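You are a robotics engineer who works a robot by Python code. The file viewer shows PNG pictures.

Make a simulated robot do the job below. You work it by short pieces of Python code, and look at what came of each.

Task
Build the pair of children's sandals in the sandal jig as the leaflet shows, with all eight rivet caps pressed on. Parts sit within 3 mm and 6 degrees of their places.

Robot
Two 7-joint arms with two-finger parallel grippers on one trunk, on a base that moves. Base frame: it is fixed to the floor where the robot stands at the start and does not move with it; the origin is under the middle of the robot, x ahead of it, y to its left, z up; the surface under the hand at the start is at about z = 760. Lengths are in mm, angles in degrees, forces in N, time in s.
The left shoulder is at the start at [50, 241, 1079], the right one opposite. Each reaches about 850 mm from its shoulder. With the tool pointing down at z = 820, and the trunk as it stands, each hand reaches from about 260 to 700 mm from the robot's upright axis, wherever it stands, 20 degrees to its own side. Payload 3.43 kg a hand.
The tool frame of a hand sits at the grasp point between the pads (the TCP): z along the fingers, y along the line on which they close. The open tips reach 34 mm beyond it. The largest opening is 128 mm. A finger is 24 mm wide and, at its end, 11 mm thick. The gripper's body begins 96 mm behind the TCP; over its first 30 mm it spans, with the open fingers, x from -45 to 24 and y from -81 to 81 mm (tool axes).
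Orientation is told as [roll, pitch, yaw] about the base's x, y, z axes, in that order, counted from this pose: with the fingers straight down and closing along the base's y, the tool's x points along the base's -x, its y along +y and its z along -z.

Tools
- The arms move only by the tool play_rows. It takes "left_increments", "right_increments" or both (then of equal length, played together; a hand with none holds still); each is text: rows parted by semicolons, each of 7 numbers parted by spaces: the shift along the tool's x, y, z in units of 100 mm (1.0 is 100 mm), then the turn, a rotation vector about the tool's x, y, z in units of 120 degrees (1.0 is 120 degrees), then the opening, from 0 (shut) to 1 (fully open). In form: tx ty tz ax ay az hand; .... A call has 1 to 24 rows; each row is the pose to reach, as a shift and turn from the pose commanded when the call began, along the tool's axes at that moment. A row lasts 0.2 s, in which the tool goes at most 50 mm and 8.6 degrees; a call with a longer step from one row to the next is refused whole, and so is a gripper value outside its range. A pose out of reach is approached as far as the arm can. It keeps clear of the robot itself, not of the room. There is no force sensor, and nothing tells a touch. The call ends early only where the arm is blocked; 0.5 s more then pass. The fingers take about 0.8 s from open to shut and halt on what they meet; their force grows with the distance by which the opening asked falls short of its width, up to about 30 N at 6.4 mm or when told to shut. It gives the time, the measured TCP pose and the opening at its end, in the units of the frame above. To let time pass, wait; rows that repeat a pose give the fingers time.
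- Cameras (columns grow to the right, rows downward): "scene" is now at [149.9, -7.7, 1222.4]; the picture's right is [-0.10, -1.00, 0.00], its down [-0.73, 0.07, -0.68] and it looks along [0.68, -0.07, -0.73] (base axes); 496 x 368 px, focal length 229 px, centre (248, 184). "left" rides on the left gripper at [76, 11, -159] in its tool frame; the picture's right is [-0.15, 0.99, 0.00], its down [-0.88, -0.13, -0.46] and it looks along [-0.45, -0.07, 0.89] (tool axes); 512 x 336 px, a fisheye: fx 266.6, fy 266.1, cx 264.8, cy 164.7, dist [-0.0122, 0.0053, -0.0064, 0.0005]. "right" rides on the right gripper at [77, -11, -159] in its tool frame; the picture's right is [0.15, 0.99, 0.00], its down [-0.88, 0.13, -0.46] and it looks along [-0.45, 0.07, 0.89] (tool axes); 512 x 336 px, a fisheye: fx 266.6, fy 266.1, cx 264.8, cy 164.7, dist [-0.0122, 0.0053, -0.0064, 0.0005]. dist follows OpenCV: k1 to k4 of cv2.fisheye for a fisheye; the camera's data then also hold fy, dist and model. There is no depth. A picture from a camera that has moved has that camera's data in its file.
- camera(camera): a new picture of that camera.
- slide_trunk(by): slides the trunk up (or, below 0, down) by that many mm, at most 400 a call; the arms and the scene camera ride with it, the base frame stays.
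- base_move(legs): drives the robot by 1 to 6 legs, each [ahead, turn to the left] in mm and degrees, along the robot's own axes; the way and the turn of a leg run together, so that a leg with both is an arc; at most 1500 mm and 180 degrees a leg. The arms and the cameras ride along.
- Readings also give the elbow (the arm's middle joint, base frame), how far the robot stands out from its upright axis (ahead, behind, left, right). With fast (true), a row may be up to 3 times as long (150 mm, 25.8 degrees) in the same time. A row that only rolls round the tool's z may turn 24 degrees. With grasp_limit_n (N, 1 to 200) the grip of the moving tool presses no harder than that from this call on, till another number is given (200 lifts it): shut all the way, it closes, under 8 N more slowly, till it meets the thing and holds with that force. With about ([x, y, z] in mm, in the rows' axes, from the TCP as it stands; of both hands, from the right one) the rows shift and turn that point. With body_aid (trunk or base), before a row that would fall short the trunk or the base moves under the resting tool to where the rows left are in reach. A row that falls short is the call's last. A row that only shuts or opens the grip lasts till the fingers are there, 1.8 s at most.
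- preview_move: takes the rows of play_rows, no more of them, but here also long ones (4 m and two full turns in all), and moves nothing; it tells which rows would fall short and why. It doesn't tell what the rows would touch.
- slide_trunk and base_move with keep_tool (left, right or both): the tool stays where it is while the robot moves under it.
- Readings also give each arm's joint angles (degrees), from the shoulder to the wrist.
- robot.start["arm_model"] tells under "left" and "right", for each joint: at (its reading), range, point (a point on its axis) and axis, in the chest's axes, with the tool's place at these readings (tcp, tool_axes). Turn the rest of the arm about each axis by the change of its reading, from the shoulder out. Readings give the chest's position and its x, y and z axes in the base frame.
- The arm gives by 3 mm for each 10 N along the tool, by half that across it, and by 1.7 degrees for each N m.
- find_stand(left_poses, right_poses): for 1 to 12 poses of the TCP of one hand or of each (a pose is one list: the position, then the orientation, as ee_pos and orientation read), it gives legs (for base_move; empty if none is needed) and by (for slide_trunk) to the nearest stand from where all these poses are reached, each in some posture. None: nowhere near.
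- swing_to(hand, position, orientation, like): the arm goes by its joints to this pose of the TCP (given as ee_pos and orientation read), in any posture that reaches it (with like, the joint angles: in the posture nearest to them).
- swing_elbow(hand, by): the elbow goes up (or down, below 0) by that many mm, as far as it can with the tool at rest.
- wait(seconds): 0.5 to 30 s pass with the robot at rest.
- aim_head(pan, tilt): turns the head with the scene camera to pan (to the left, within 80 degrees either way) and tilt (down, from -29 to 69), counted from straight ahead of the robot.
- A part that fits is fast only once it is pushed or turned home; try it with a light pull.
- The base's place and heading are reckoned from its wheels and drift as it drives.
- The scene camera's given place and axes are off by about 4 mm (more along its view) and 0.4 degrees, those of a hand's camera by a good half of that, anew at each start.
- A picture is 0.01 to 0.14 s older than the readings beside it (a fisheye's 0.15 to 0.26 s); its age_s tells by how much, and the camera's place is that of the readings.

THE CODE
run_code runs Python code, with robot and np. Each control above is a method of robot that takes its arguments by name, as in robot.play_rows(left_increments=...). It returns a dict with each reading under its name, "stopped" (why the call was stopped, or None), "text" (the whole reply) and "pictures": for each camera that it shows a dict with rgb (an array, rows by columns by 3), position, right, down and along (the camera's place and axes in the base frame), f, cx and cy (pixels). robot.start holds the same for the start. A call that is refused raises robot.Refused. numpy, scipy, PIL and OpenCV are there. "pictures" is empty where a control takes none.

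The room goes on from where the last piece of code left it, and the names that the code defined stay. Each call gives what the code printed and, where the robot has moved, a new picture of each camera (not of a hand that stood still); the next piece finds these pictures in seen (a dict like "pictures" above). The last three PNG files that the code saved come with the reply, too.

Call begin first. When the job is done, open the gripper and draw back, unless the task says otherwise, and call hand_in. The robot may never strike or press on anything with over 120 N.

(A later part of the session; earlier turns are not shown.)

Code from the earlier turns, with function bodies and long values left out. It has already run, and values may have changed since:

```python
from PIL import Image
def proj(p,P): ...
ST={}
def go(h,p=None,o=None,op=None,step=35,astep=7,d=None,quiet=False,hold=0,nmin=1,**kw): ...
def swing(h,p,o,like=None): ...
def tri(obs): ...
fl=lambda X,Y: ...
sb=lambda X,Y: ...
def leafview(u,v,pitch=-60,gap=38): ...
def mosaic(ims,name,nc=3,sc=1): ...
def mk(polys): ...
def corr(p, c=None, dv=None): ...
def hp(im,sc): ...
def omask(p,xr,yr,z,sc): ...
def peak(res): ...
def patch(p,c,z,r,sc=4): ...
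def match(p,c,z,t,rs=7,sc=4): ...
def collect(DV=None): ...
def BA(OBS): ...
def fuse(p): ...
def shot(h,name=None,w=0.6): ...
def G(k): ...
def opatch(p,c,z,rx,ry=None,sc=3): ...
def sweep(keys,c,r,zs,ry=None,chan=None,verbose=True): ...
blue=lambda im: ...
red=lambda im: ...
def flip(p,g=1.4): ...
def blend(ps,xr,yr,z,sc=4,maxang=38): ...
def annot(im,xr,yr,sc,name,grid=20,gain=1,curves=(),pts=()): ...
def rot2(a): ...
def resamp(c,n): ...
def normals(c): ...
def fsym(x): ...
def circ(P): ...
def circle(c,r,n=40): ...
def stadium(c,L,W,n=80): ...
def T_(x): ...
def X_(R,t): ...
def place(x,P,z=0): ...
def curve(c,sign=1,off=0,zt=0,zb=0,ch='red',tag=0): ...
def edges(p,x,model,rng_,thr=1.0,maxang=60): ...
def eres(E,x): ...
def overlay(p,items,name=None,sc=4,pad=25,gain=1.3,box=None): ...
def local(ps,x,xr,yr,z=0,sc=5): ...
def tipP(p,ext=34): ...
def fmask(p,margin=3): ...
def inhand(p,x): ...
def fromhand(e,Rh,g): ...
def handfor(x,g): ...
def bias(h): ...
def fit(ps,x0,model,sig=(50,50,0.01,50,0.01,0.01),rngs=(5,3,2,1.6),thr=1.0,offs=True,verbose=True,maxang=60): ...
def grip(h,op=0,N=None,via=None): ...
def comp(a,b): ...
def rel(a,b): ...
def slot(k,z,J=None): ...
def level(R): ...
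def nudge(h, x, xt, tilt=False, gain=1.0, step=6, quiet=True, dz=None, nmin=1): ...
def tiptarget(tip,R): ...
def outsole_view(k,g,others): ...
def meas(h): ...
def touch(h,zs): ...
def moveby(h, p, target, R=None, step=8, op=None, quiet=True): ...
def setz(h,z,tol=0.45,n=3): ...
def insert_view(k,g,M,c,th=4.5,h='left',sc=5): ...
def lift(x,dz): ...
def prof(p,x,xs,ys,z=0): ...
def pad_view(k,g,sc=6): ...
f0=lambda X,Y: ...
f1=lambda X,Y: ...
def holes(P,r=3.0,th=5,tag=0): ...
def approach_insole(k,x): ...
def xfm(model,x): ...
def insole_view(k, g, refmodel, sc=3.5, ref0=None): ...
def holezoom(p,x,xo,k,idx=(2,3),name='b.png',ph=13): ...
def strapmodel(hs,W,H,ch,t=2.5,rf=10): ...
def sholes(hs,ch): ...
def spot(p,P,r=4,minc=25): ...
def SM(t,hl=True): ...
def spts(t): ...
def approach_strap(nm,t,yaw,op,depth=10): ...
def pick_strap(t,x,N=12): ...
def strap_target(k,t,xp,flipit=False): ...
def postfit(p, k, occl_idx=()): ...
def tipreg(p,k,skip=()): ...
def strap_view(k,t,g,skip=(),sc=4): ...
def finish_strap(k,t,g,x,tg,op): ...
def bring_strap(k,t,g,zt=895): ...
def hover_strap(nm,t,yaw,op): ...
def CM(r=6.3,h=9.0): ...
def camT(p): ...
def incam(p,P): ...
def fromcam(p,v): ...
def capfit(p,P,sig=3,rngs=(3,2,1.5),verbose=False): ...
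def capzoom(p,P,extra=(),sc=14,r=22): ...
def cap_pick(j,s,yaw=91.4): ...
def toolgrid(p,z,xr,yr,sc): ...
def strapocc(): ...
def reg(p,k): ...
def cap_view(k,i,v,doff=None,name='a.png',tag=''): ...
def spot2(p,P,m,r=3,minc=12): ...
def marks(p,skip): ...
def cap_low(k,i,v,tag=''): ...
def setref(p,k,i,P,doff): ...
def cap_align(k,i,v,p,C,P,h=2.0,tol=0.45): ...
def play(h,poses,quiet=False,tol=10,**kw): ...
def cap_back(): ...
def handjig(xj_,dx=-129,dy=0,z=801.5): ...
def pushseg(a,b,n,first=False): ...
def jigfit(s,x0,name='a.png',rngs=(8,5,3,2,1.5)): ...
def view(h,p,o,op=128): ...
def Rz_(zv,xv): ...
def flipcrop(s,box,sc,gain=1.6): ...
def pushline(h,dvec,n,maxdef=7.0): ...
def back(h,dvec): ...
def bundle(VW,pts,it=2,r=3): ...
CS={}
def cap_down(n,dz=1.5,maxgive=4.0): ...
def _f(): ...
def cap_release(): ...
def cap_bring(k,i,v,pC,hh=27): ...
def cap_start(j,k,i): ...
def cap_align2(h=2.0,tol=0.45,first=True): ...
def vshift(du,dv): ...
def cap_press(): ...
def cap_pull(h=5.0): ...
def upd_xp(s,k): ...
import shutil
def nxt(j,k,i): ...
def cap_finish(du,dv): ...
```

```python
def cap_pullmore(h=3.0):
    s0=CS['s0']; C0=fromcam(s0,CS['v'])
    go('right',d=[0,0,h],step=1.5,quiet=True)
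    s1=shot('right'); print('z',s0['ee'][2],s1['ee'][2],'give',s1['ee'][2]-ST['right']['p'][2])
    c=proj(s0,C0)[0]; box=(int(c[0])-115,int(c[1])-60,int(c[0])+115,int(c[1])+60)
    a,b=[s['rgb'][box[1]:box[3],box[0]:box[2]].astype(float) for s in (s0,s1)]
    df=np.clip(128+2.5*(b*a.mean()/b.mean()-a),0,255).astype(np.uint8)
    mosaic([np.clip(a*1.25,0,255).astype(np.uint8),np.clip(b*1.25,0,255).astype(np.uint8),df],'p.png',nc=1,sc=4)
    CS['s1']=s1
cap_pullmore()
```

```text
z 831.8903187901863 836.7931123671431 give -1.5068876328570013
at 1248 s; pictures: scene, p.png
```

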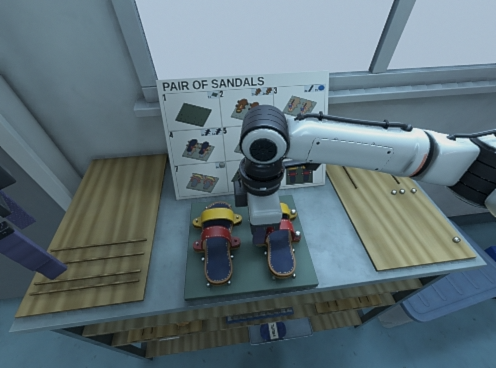

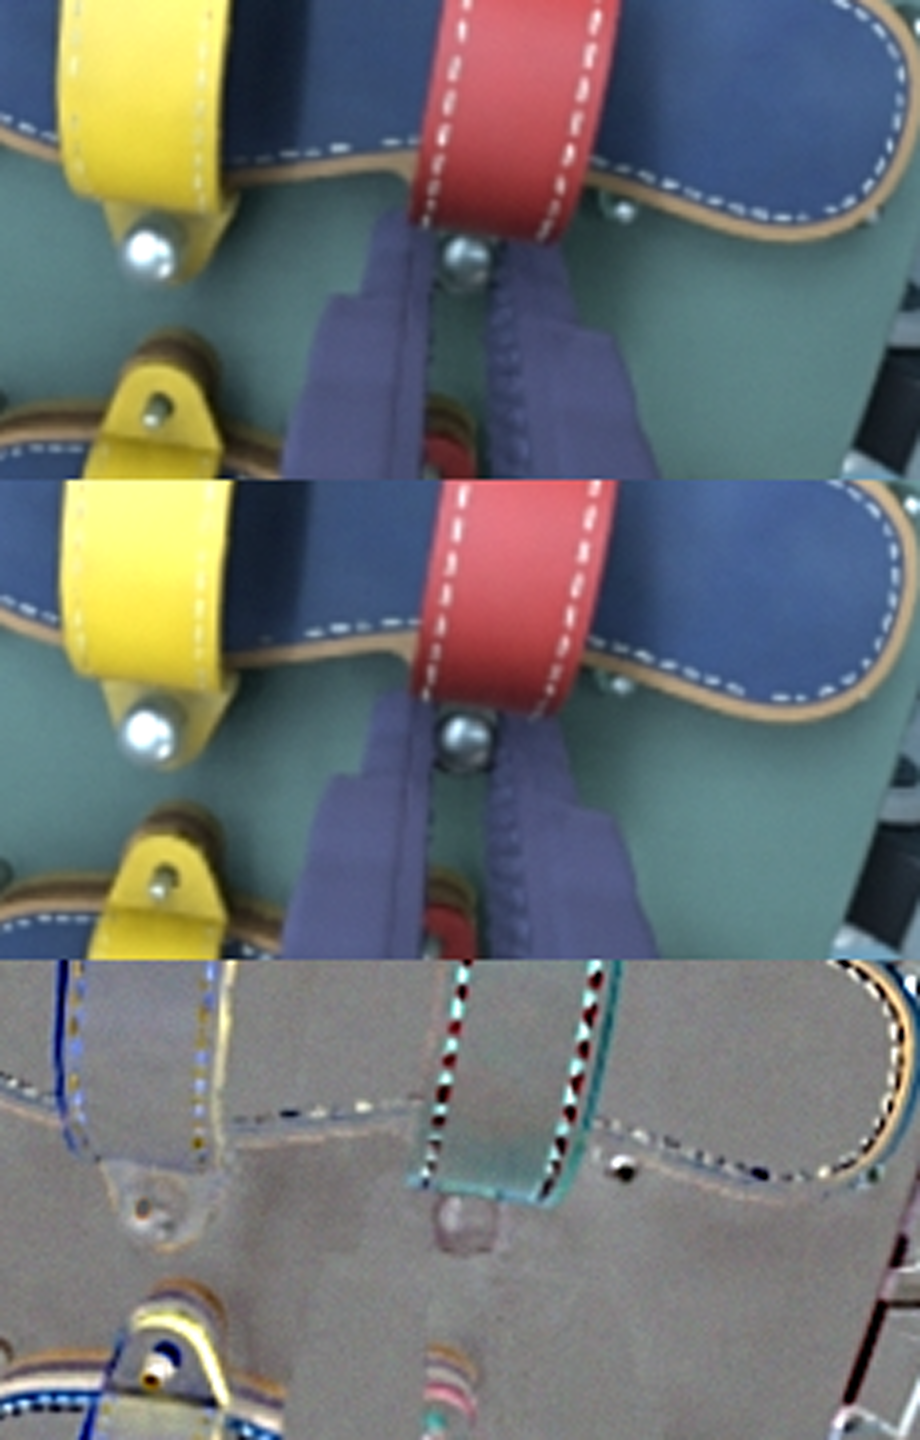

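```python
nxt(4,'L',1)
```

```text
down z 831.3567040151847 give 3.056704015184664
right opening 22.0
cap at [474.41 -50.63 796.5 ] post [475.05 -49.89 796.5 ]
right opening 99.7
z 805.6837988359525
open [-5.73  0.58 36.07]
right opening 12.1
opening 12.1 z at grip 805.6837988359525
spot [-0.81  0.17  0.  ] strength 33
high cap-post [ 0.84  1.84 27.58] cap-stored [ 1.45  1.49 27.74] n 136 dz -0.8 ee [535.16  -7.25 866.74] open 12.1
marks [1, 2, 5, 6, 9, 10, 11, ('L', 3)]
at 1276 s; pictures: scene, right, b.png, a.png
```

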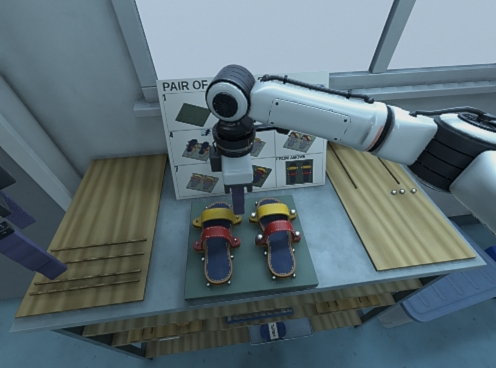

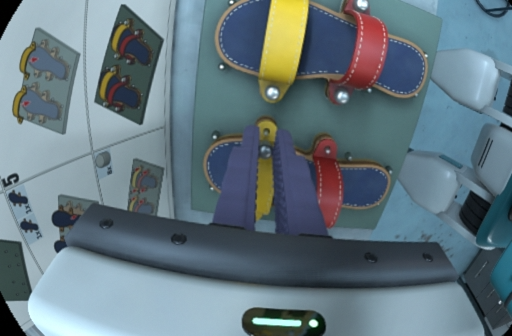

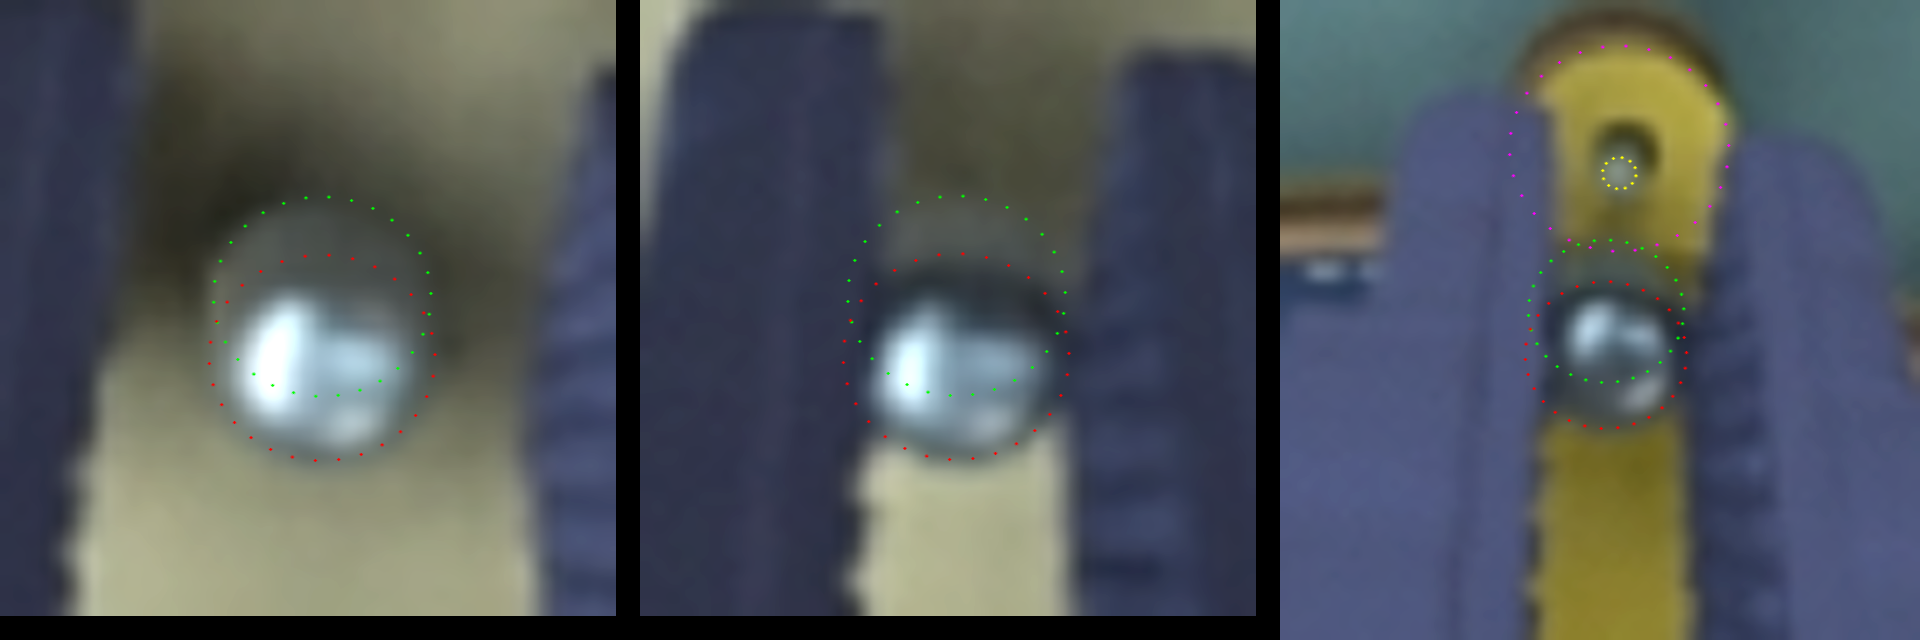

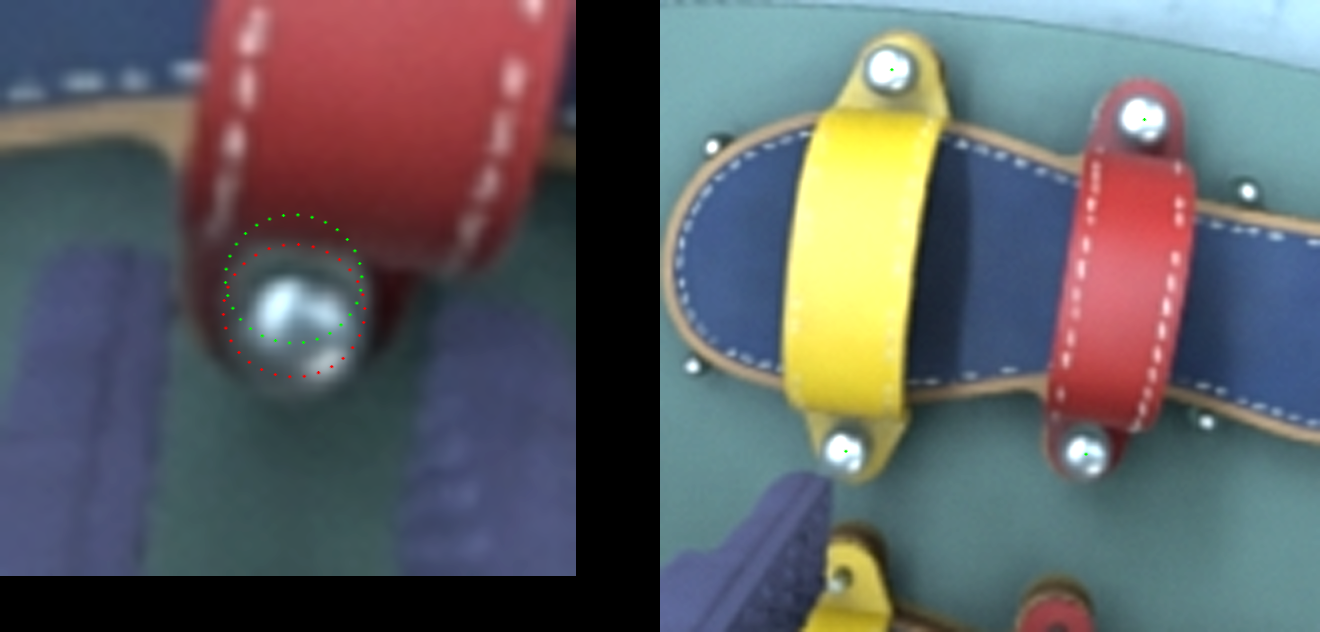

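```python
def cap_finish(du,dv):
    vshift(du,dv); cap_align2()
    e=CS['P']-CS['C']
    if np.hypot(*e[:2])>0.8: print('not aligned'); return
    ok=cap_press()
    if ok: cap_pull(6.0)
cap_finish(0.5,0.2)
```

```text
cap model moved [-0.42  0.11  0.  ]
low cap-post [-0.69  0.06  3.78] | marks [-0.47 -0.02] 8 [0.24 0.42] blue [-0.56  0.01] stored [-1.73  0.45] dz -1.2 z 842.7
low cap-post [0.38 0.04 2.52] | marks [0.45 0.06] 7 [0.25 0.38] blue [0.38 0.04] stored [ 0.14 -0.03] dz -0.6 z 841.5
capz 803.43 give -1.36 xy [1.33 1.05] open 12.1
capz 803.36 give 0.36 xy [ 0.5  -1.13] open 12.1
capz 799.96 give -1.87 xy [ 0.38 -0.11] open 12.1
capz 799.51 give -0.76 xy [ 0.19 -0.34] open 12.1
capz 797.85 give -0.82 xy [-0.03 -0.31] open 12.1
capz 798.01 give 0.72 xy [-0.86 -0.65] open 12.1
capz 797.95 give 2.27 xy [-0.91 -0.81] open 12.1
capz 797.93 give 3.72 xy [-0.87 -0.74] open 12.1
capz 798.01 give 5.22 xy [-0.83 -0.59] open 12.1
capz 798.27 give 6.97 xy [-0.21 -0.54] open 12.1
at 1289 s; pictures: scene, right, a.png
```

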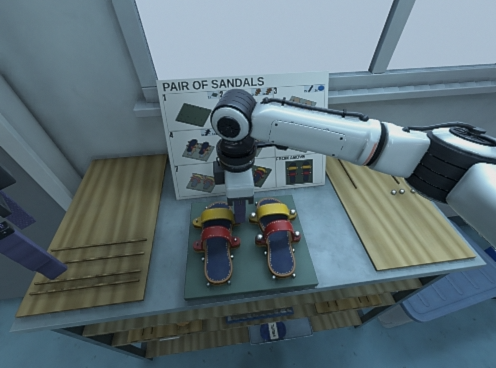

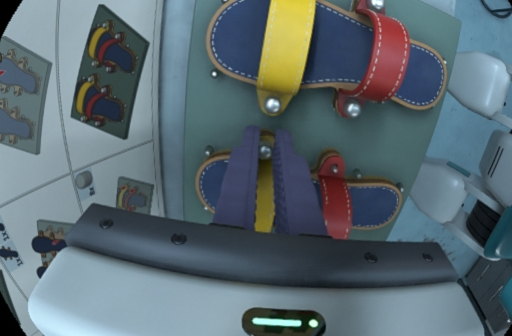

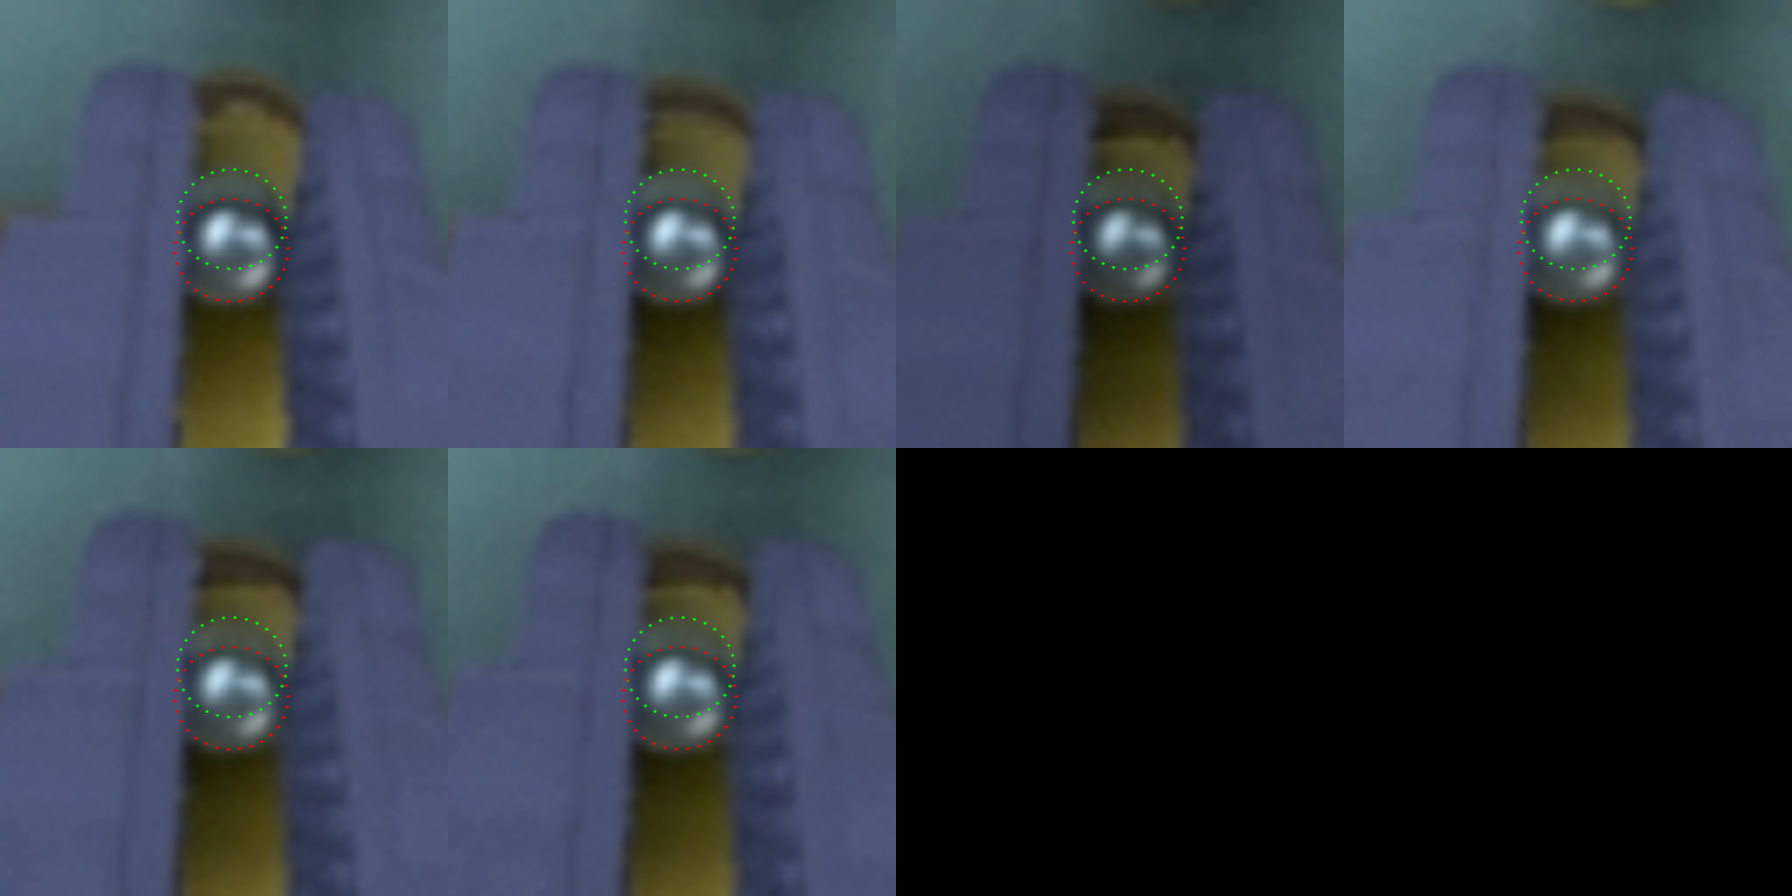

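```python
cap_down(3,maxgive=10)
```

```text
capz 798.21 give 8.37 xy [-0.18 -0.49] ori [-0.2  0.1 90.7] open 12.1
capz 795.26 give 6.88 xy [-0.52  0.24] ori [-0.2  0.  90.8] open 12.0
capz 795.43 give 8.83 xy [-0.2  -0.32] ori [ 0.  -0.2 90.9] open 12.0
at 1292 s; pictures: scene, a.png
```

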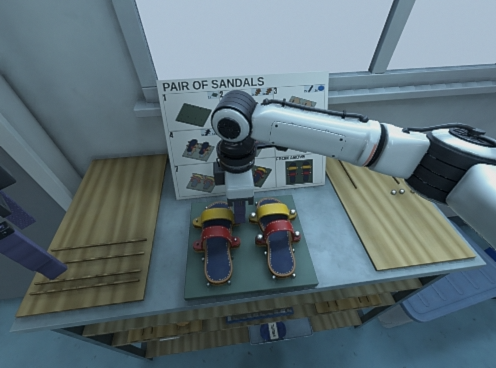

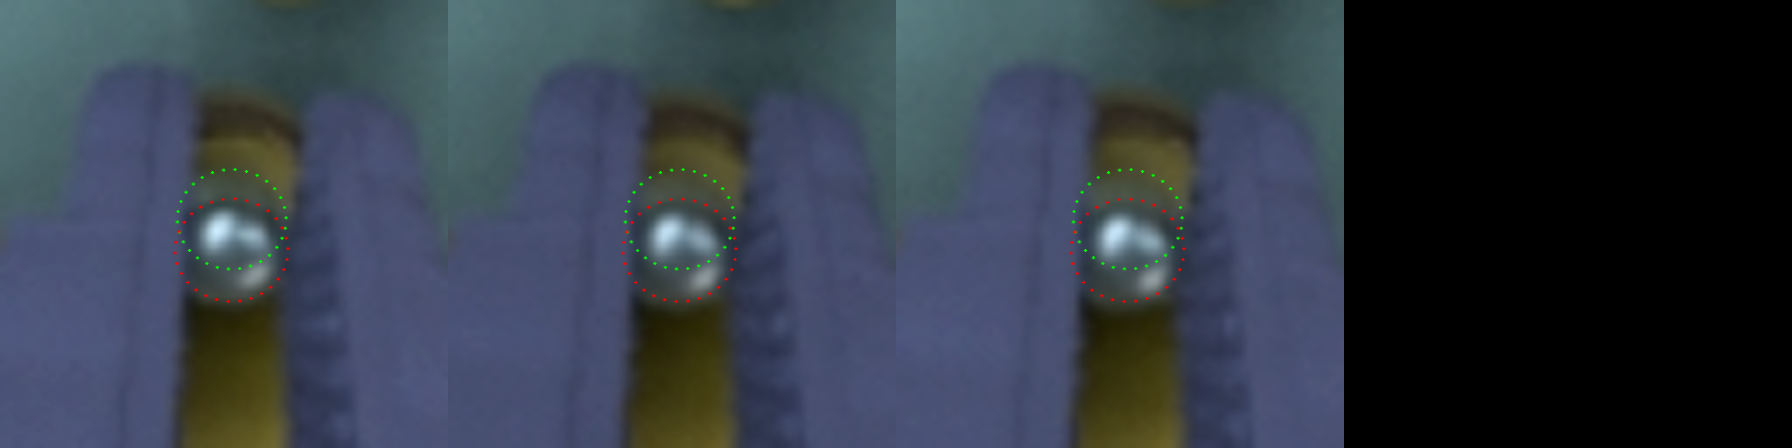

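```python
cap_pull(5.5)
```

```text
z 832.2067040151845 835.072332355453 give 0.8067040151844367 -2.827667644547091
at 1296 s; pictures: scene, right, p.png
```

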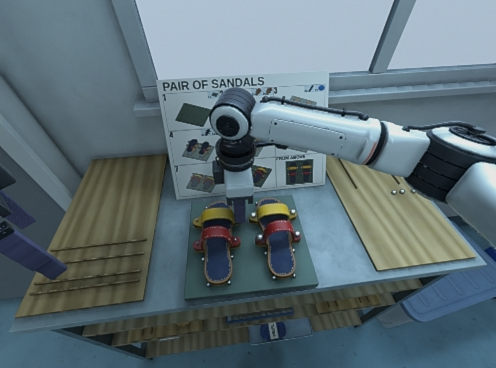

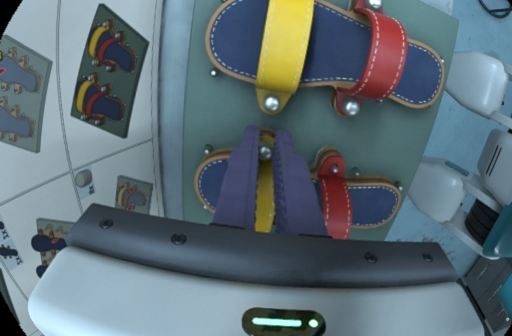

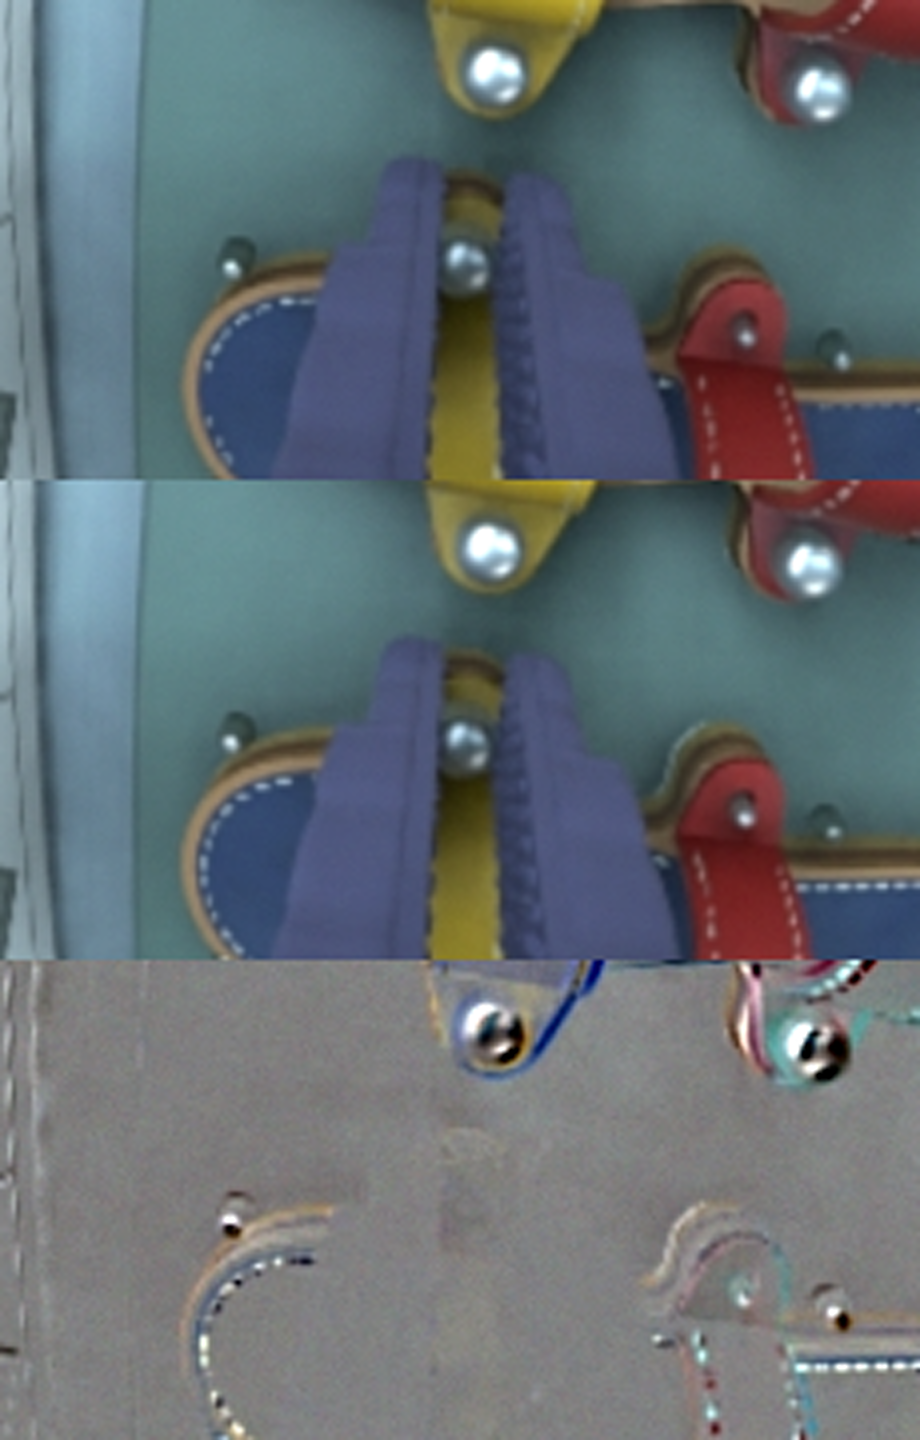

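```python
nxt(6,'L',3)
```

```text
down z 831.54711876318 give 2.1471187631799467
right opening 22.0
cap at [534.75  -2.47 796.5 ] post [533.88  -3.28 796.5 ]
right opening 99.9
z 806.3331300088355
open [-6.23  0.74 36.76]
right opening 11.9
opening 11.9 z at grip 806.3331300088355
spot [-0.62 -0.04  0.  ] strength 24
high cap-post [ 0.34 -0.34 27.74] cap-stored [ 0.38 -0.82 27.27] n 134 dz -0.4 ee [474.38  -2.29 867.18] open 11.9
marks [0, 1, 2, 6, 9, 10, 11]
at 1323 s; pictures: scene, right, b.png, a.png
```

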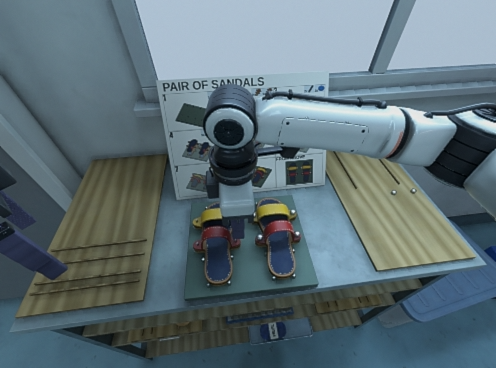

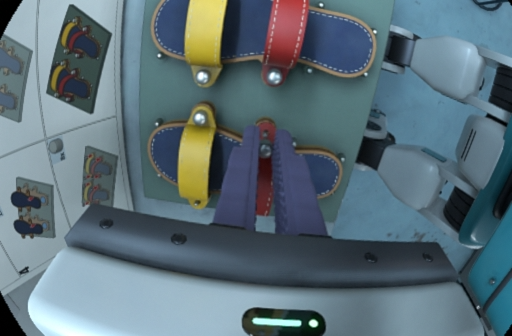

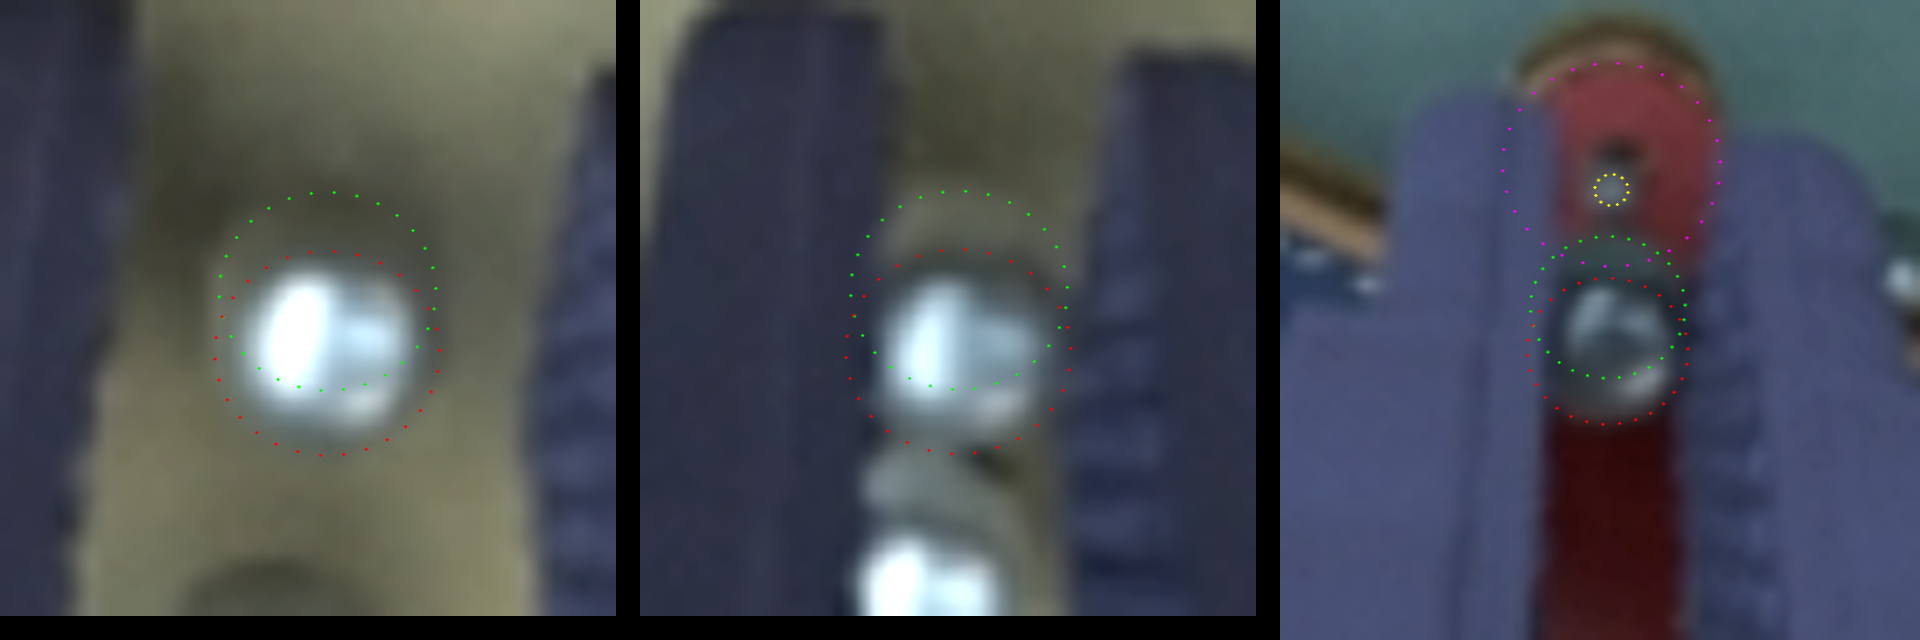

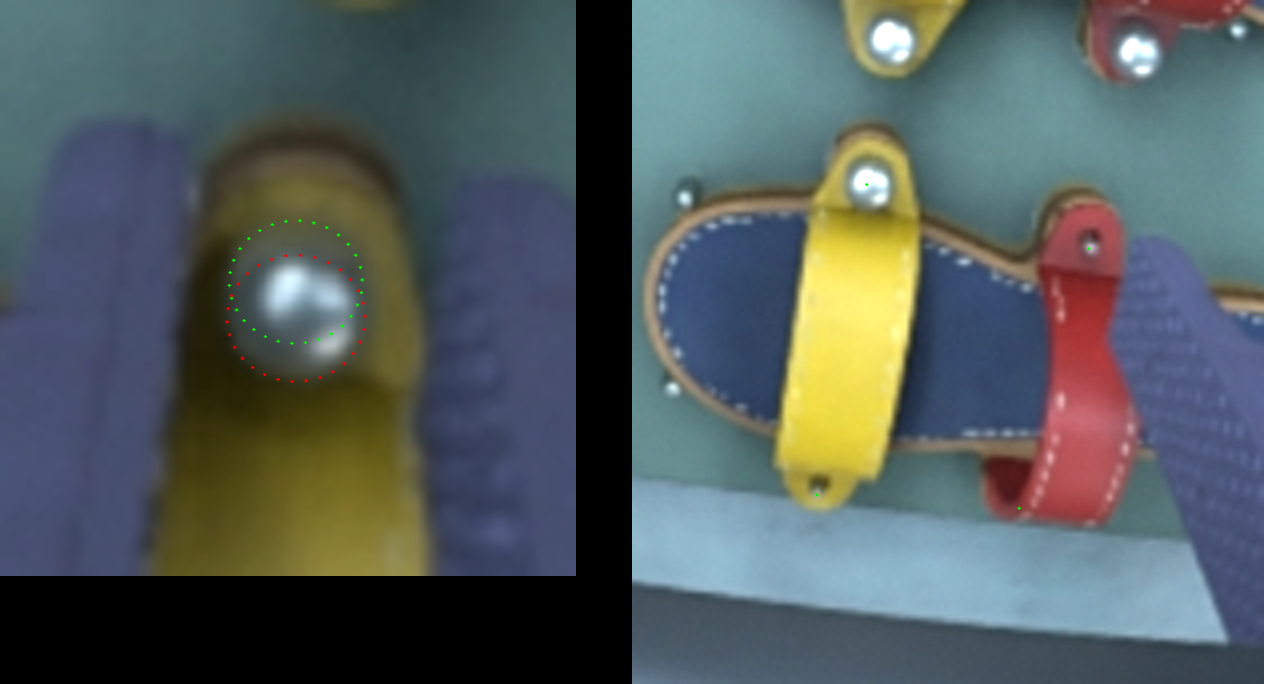

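```python
def cap_press():
    k,i,v=CS['k'],CS['i'],CS['v']; ims=[]; zc=None
    for it in range(17):
        go('right',d=[0,0,-1.5],step=1.5,quiet=True,tol=16)
        s=shot('right',w=0.5); C=fromcam(s,v); g=s['ee'][2]-ST['right']['p'][2]
        print('capz %.2f give %.2f xy %s open %.1f'%(C[2],g,(C-CS['P'])[:2],s['open']))
        ims.append(capzoom(s,C,sc=7,r=32))
        if C[2]>799.3 and g>2.0: print('BLOCKED HIGH'); break
        if g>2 and zc is None: zc=C[2]
        if g>8.0 or (zc is not None and C[2]<zc-1.0): break
    mosaic(ims[::2][-7:]+ims[-1:],'a.png',nc=4); CS['last']=s; return C[2]<798.5
def cap_finish(du,dv):
    vshift(du,dv); cap_align2()
    e=CS['P']-CS['C']
    if np.hypot(*e[:2])>0.8: print('not aligned'); return
    ok=cap_press()
    if ok: cap_pull(5.5)
cap_finish(0.4,-0.2)
```

```text
cap model moved [-0.29 -0.23  0.  ]
low cap-post [-0.27 -0.35  3.03] | marks [-0.35 -0.39] 7 [0.22 0.11] blue [-0.35 -0.47] stored [0.16 0.05] dz -1.0 z 842.8
low cap-post [-0.24  0.58  1.84] | marks [-0.21  0.66] 7 [0.34 0.28] blue [-0.19  0.54] stored [-0.45  0.36] dz -1.2 z 841.6
low cap-post [0.63 0.54 2.04] | marks [0.57 0.58] 7 [0.31 0.14] blue [0.69 0.46] stored [0.7  0.57] dz -0.9 z 842.0
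low cap-post [-0.17  0.13  2.17] | marks [-0.19  0.19] 7 [0.23 0.05] blue [-0.06  0.1 ] stored [-0.32 -0.02] dz -0.8 z 842.1
capz 804.10 give -0.26 xy [-0.79  0.28] open 11.9
capz 802.05 give -0.91 xy [0.39 0.26] open 11.8
capz 801.93 give 0.39 xy [0.18 0.29] open 11.8
capz 799.65 give -0.51 xy [-0.62  0.07] open 11.8
capz 798.48 give -0.18 xy [-0.63 -0.3 ] open 11.8
capz 797.38 give 0.22 xy [-0.07  0.34] open 11.8
capz 797.41 give 1.92 xy [-0.06 -0.22] open 11.8
capz 797.37 give 3.43 xy [ 0.08 -0.68] open 11.8
capz 797.39 give 4.89 xy [ 0.09 -0.6 ] open 11.8
capz 797.43 give 6.42 xy [0.48 0.35] open 11.8
capz 796.53 give 7.04 xy [-0.    1.42] open 11.8
capz 793.84 give 5.84 xy [-0.23  0.21] open 11.8
z 831.7500584480864 833.9702656066409 give 1.8500584480863154 -2.42973439335924
at 1342 s; pictures: scene, right, a.png, p.png
```

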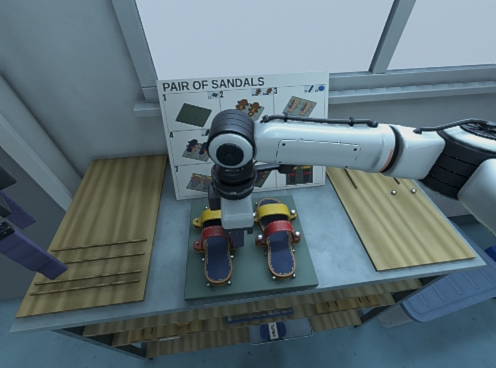

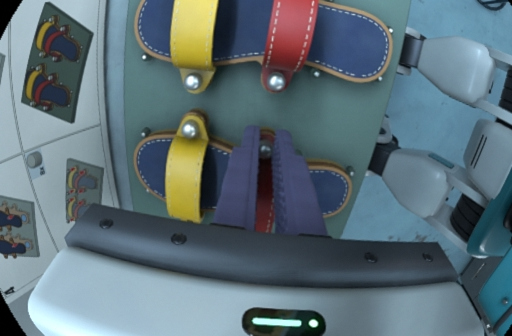

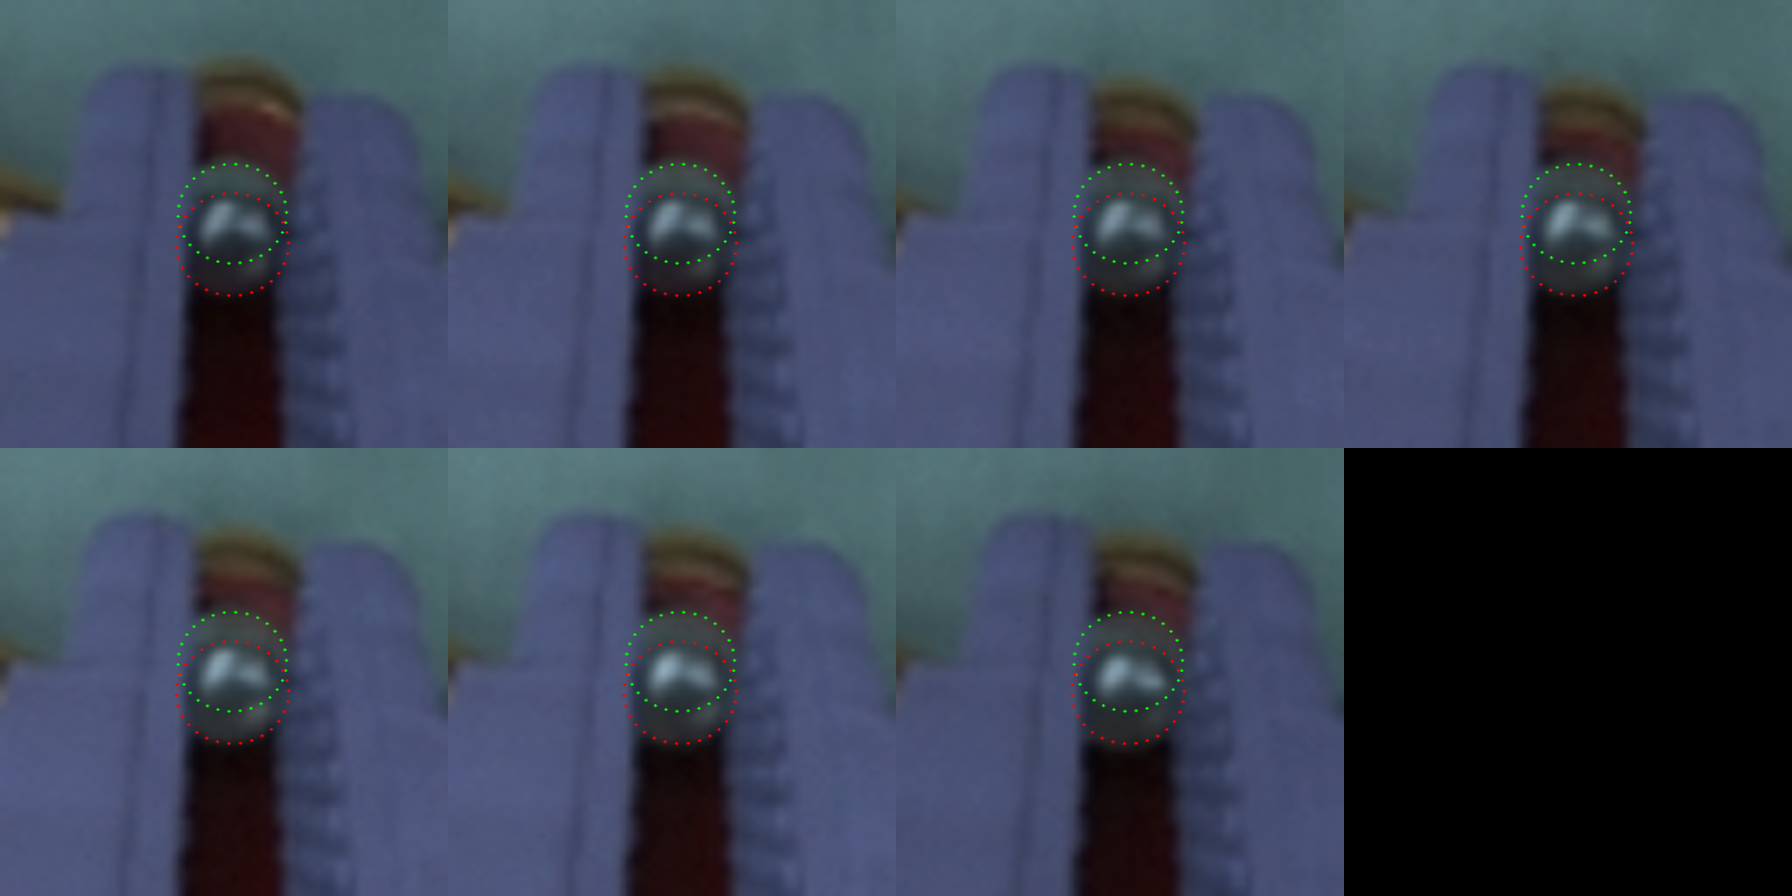

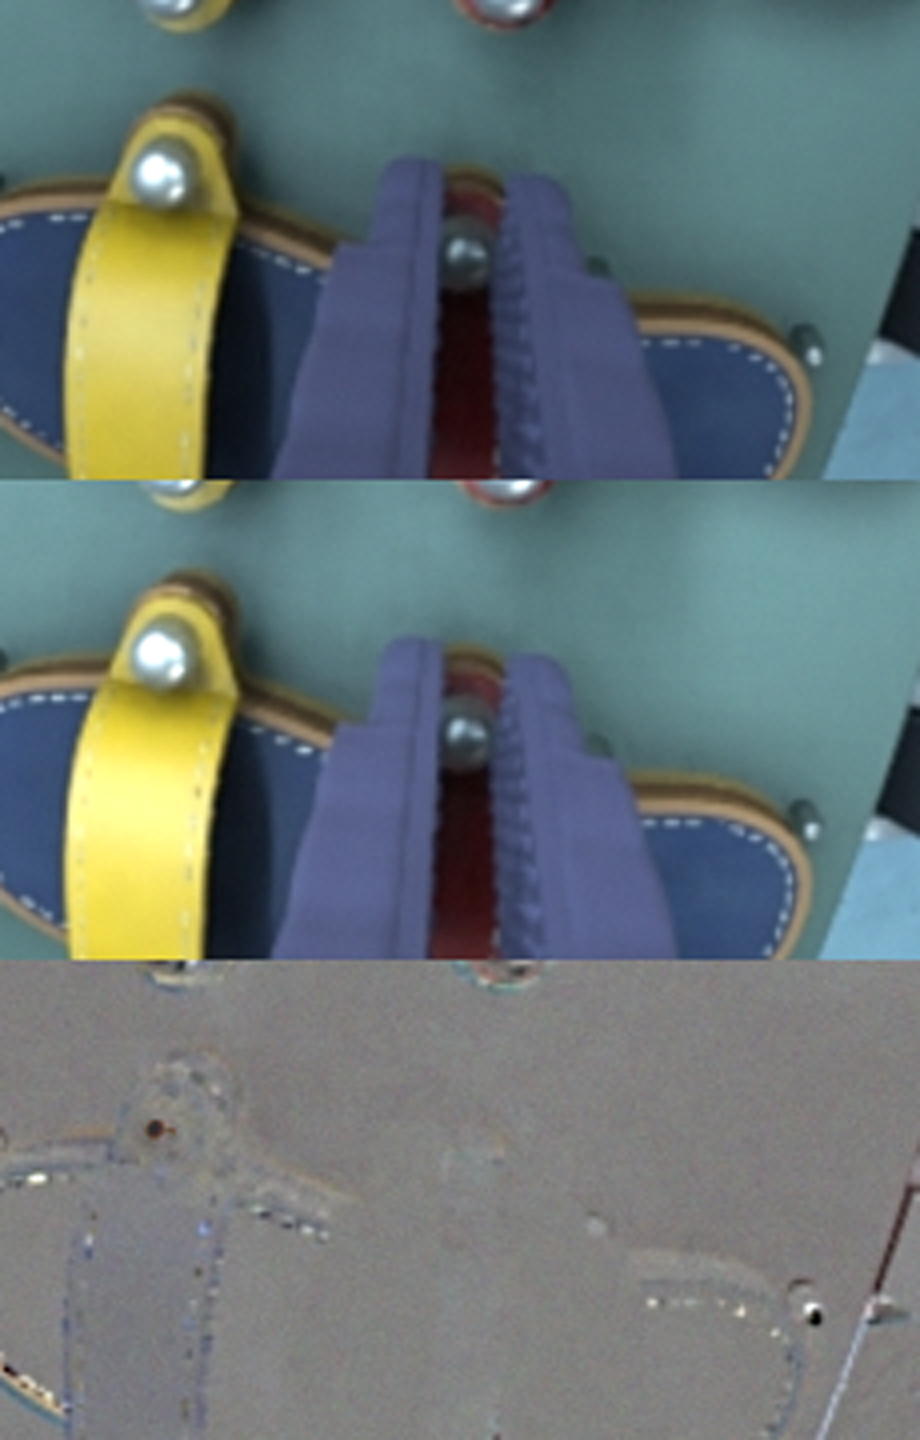

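```python
nxt(5,'L',0)
```

```text
down z 832.3074893515791 give 4.407489351578988
right opening 21.7
cap at [474.14   4.92 796.5 ] post [473.31   3.77 796.5 ]
right opening 100.4
z 805.6913851349987
open [ 5.98  0.08 36.09]
right opening 11.9
opening 11.9 z at grip 805.6913851349987
spot [-0.5   0.05  0.  ] strength 62
high cap-post [-1.03  0.4  32.22] cap-stored [ 0.14 -0.63 32.26] n 94 dz -1.1 ee [532.56  98.35 871.41] open 11.9
marks [0, 1, 5, 8, 9, ('L', 2)]
at 1369 s; pictures: scene, right, b.png, a.png
```

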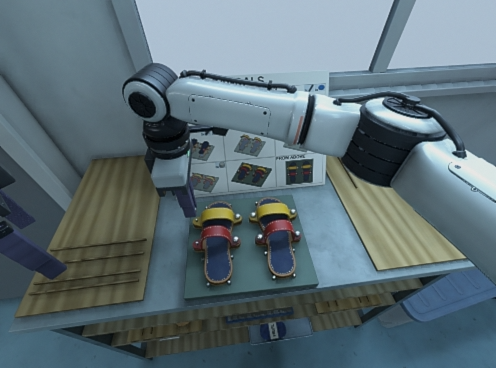

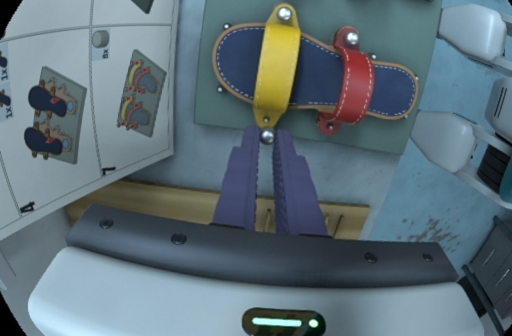

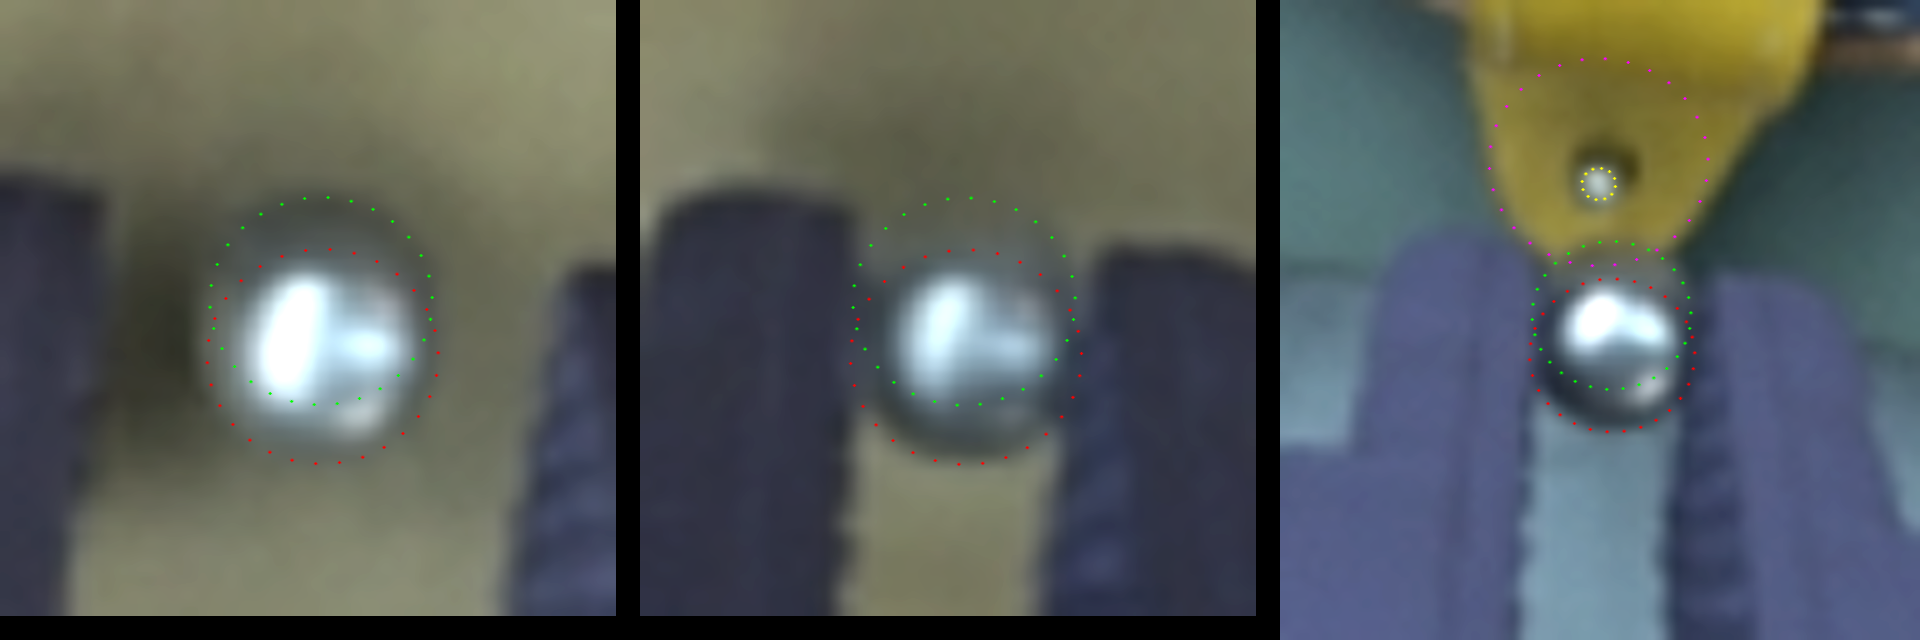

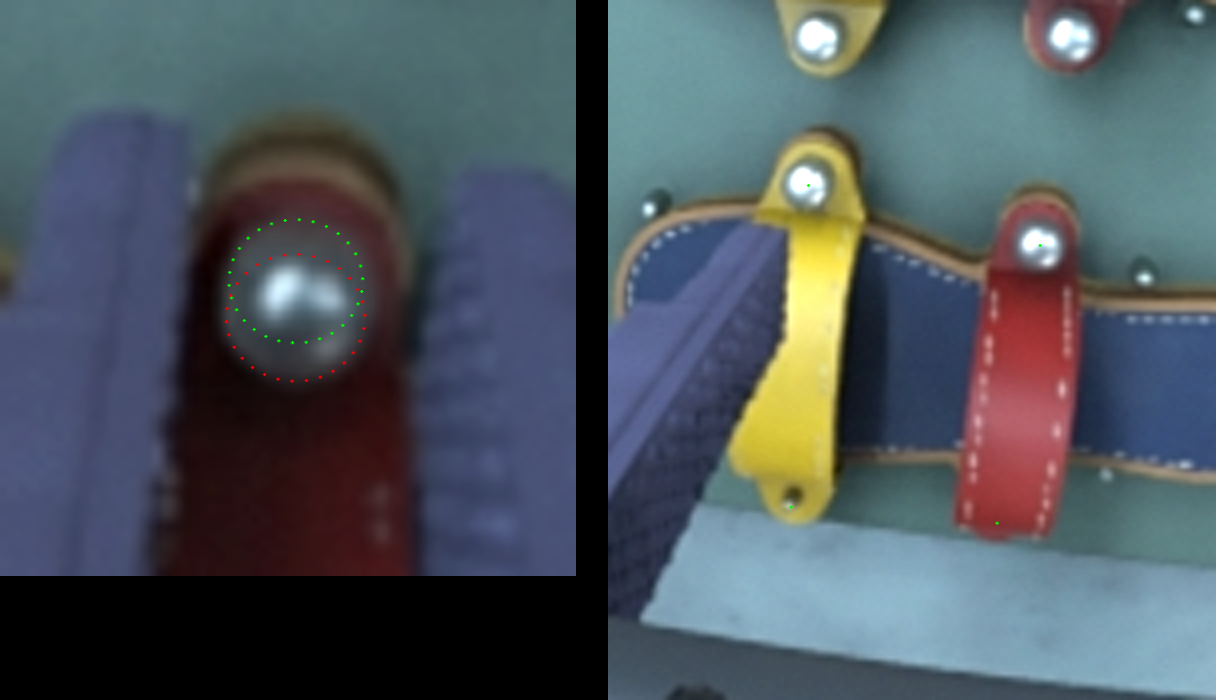

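```python
cap_finish(0.3,-0.1)
```

```text
cap model moved [-0.22 -0.12  0.  ]
low cap-post [0.39 0.23 4.44] | marks [0.41 0.17] 6 [0.33 0.18] blue [0.52 0.15] stored [0.04 0.57] dz -0.8 z 843.5
low cap-post [ 0.4  -0.08  2.45] | marks [0.53 0.12] 6 [0.26 0.13] blue [0.5  0.09] stored [-0.27 -1.18] dz -0.2 z 841.7
capz 804.14 give -0.38 xy [0.62 0.81] open 11.9
capz 802.24 give -0.67 xy [0.16 1.67] open 11.9
capz 800.11 give -1.25 xy [0.69 1.68] open 11.9
capz 799.54 give -0.23 xy [0.39 1.43] open 11.9
capz 798.40 give 0.27 xy [-0.09  0.24] open 11.9
capz 796.55 give -0.08 xy [0.23 1.37] open 11.9
capz 796.40 give 1.20 xy [0.28 1.4 ] open 11.9
capz 796.38 give 2.70 xy [0.25 1.38] open 11.9
capz 796.36 give 4.20 xy [0.35 1.41] open 11.9
capz 796.94 give 6.09 xy [0.19 1.87] open 11.9
capz 796.88 give 7.52 xy [0.07 1.94] open 11.9
capz 795.22 give 7.42 xy [-0.19  2.  ] open 11.9
z 831.7931123671431 836.7403187901864 give 1.2931123671430669 -0.259681209813607
at 1387 s; pictures: scene, right, a.png, p.png
```

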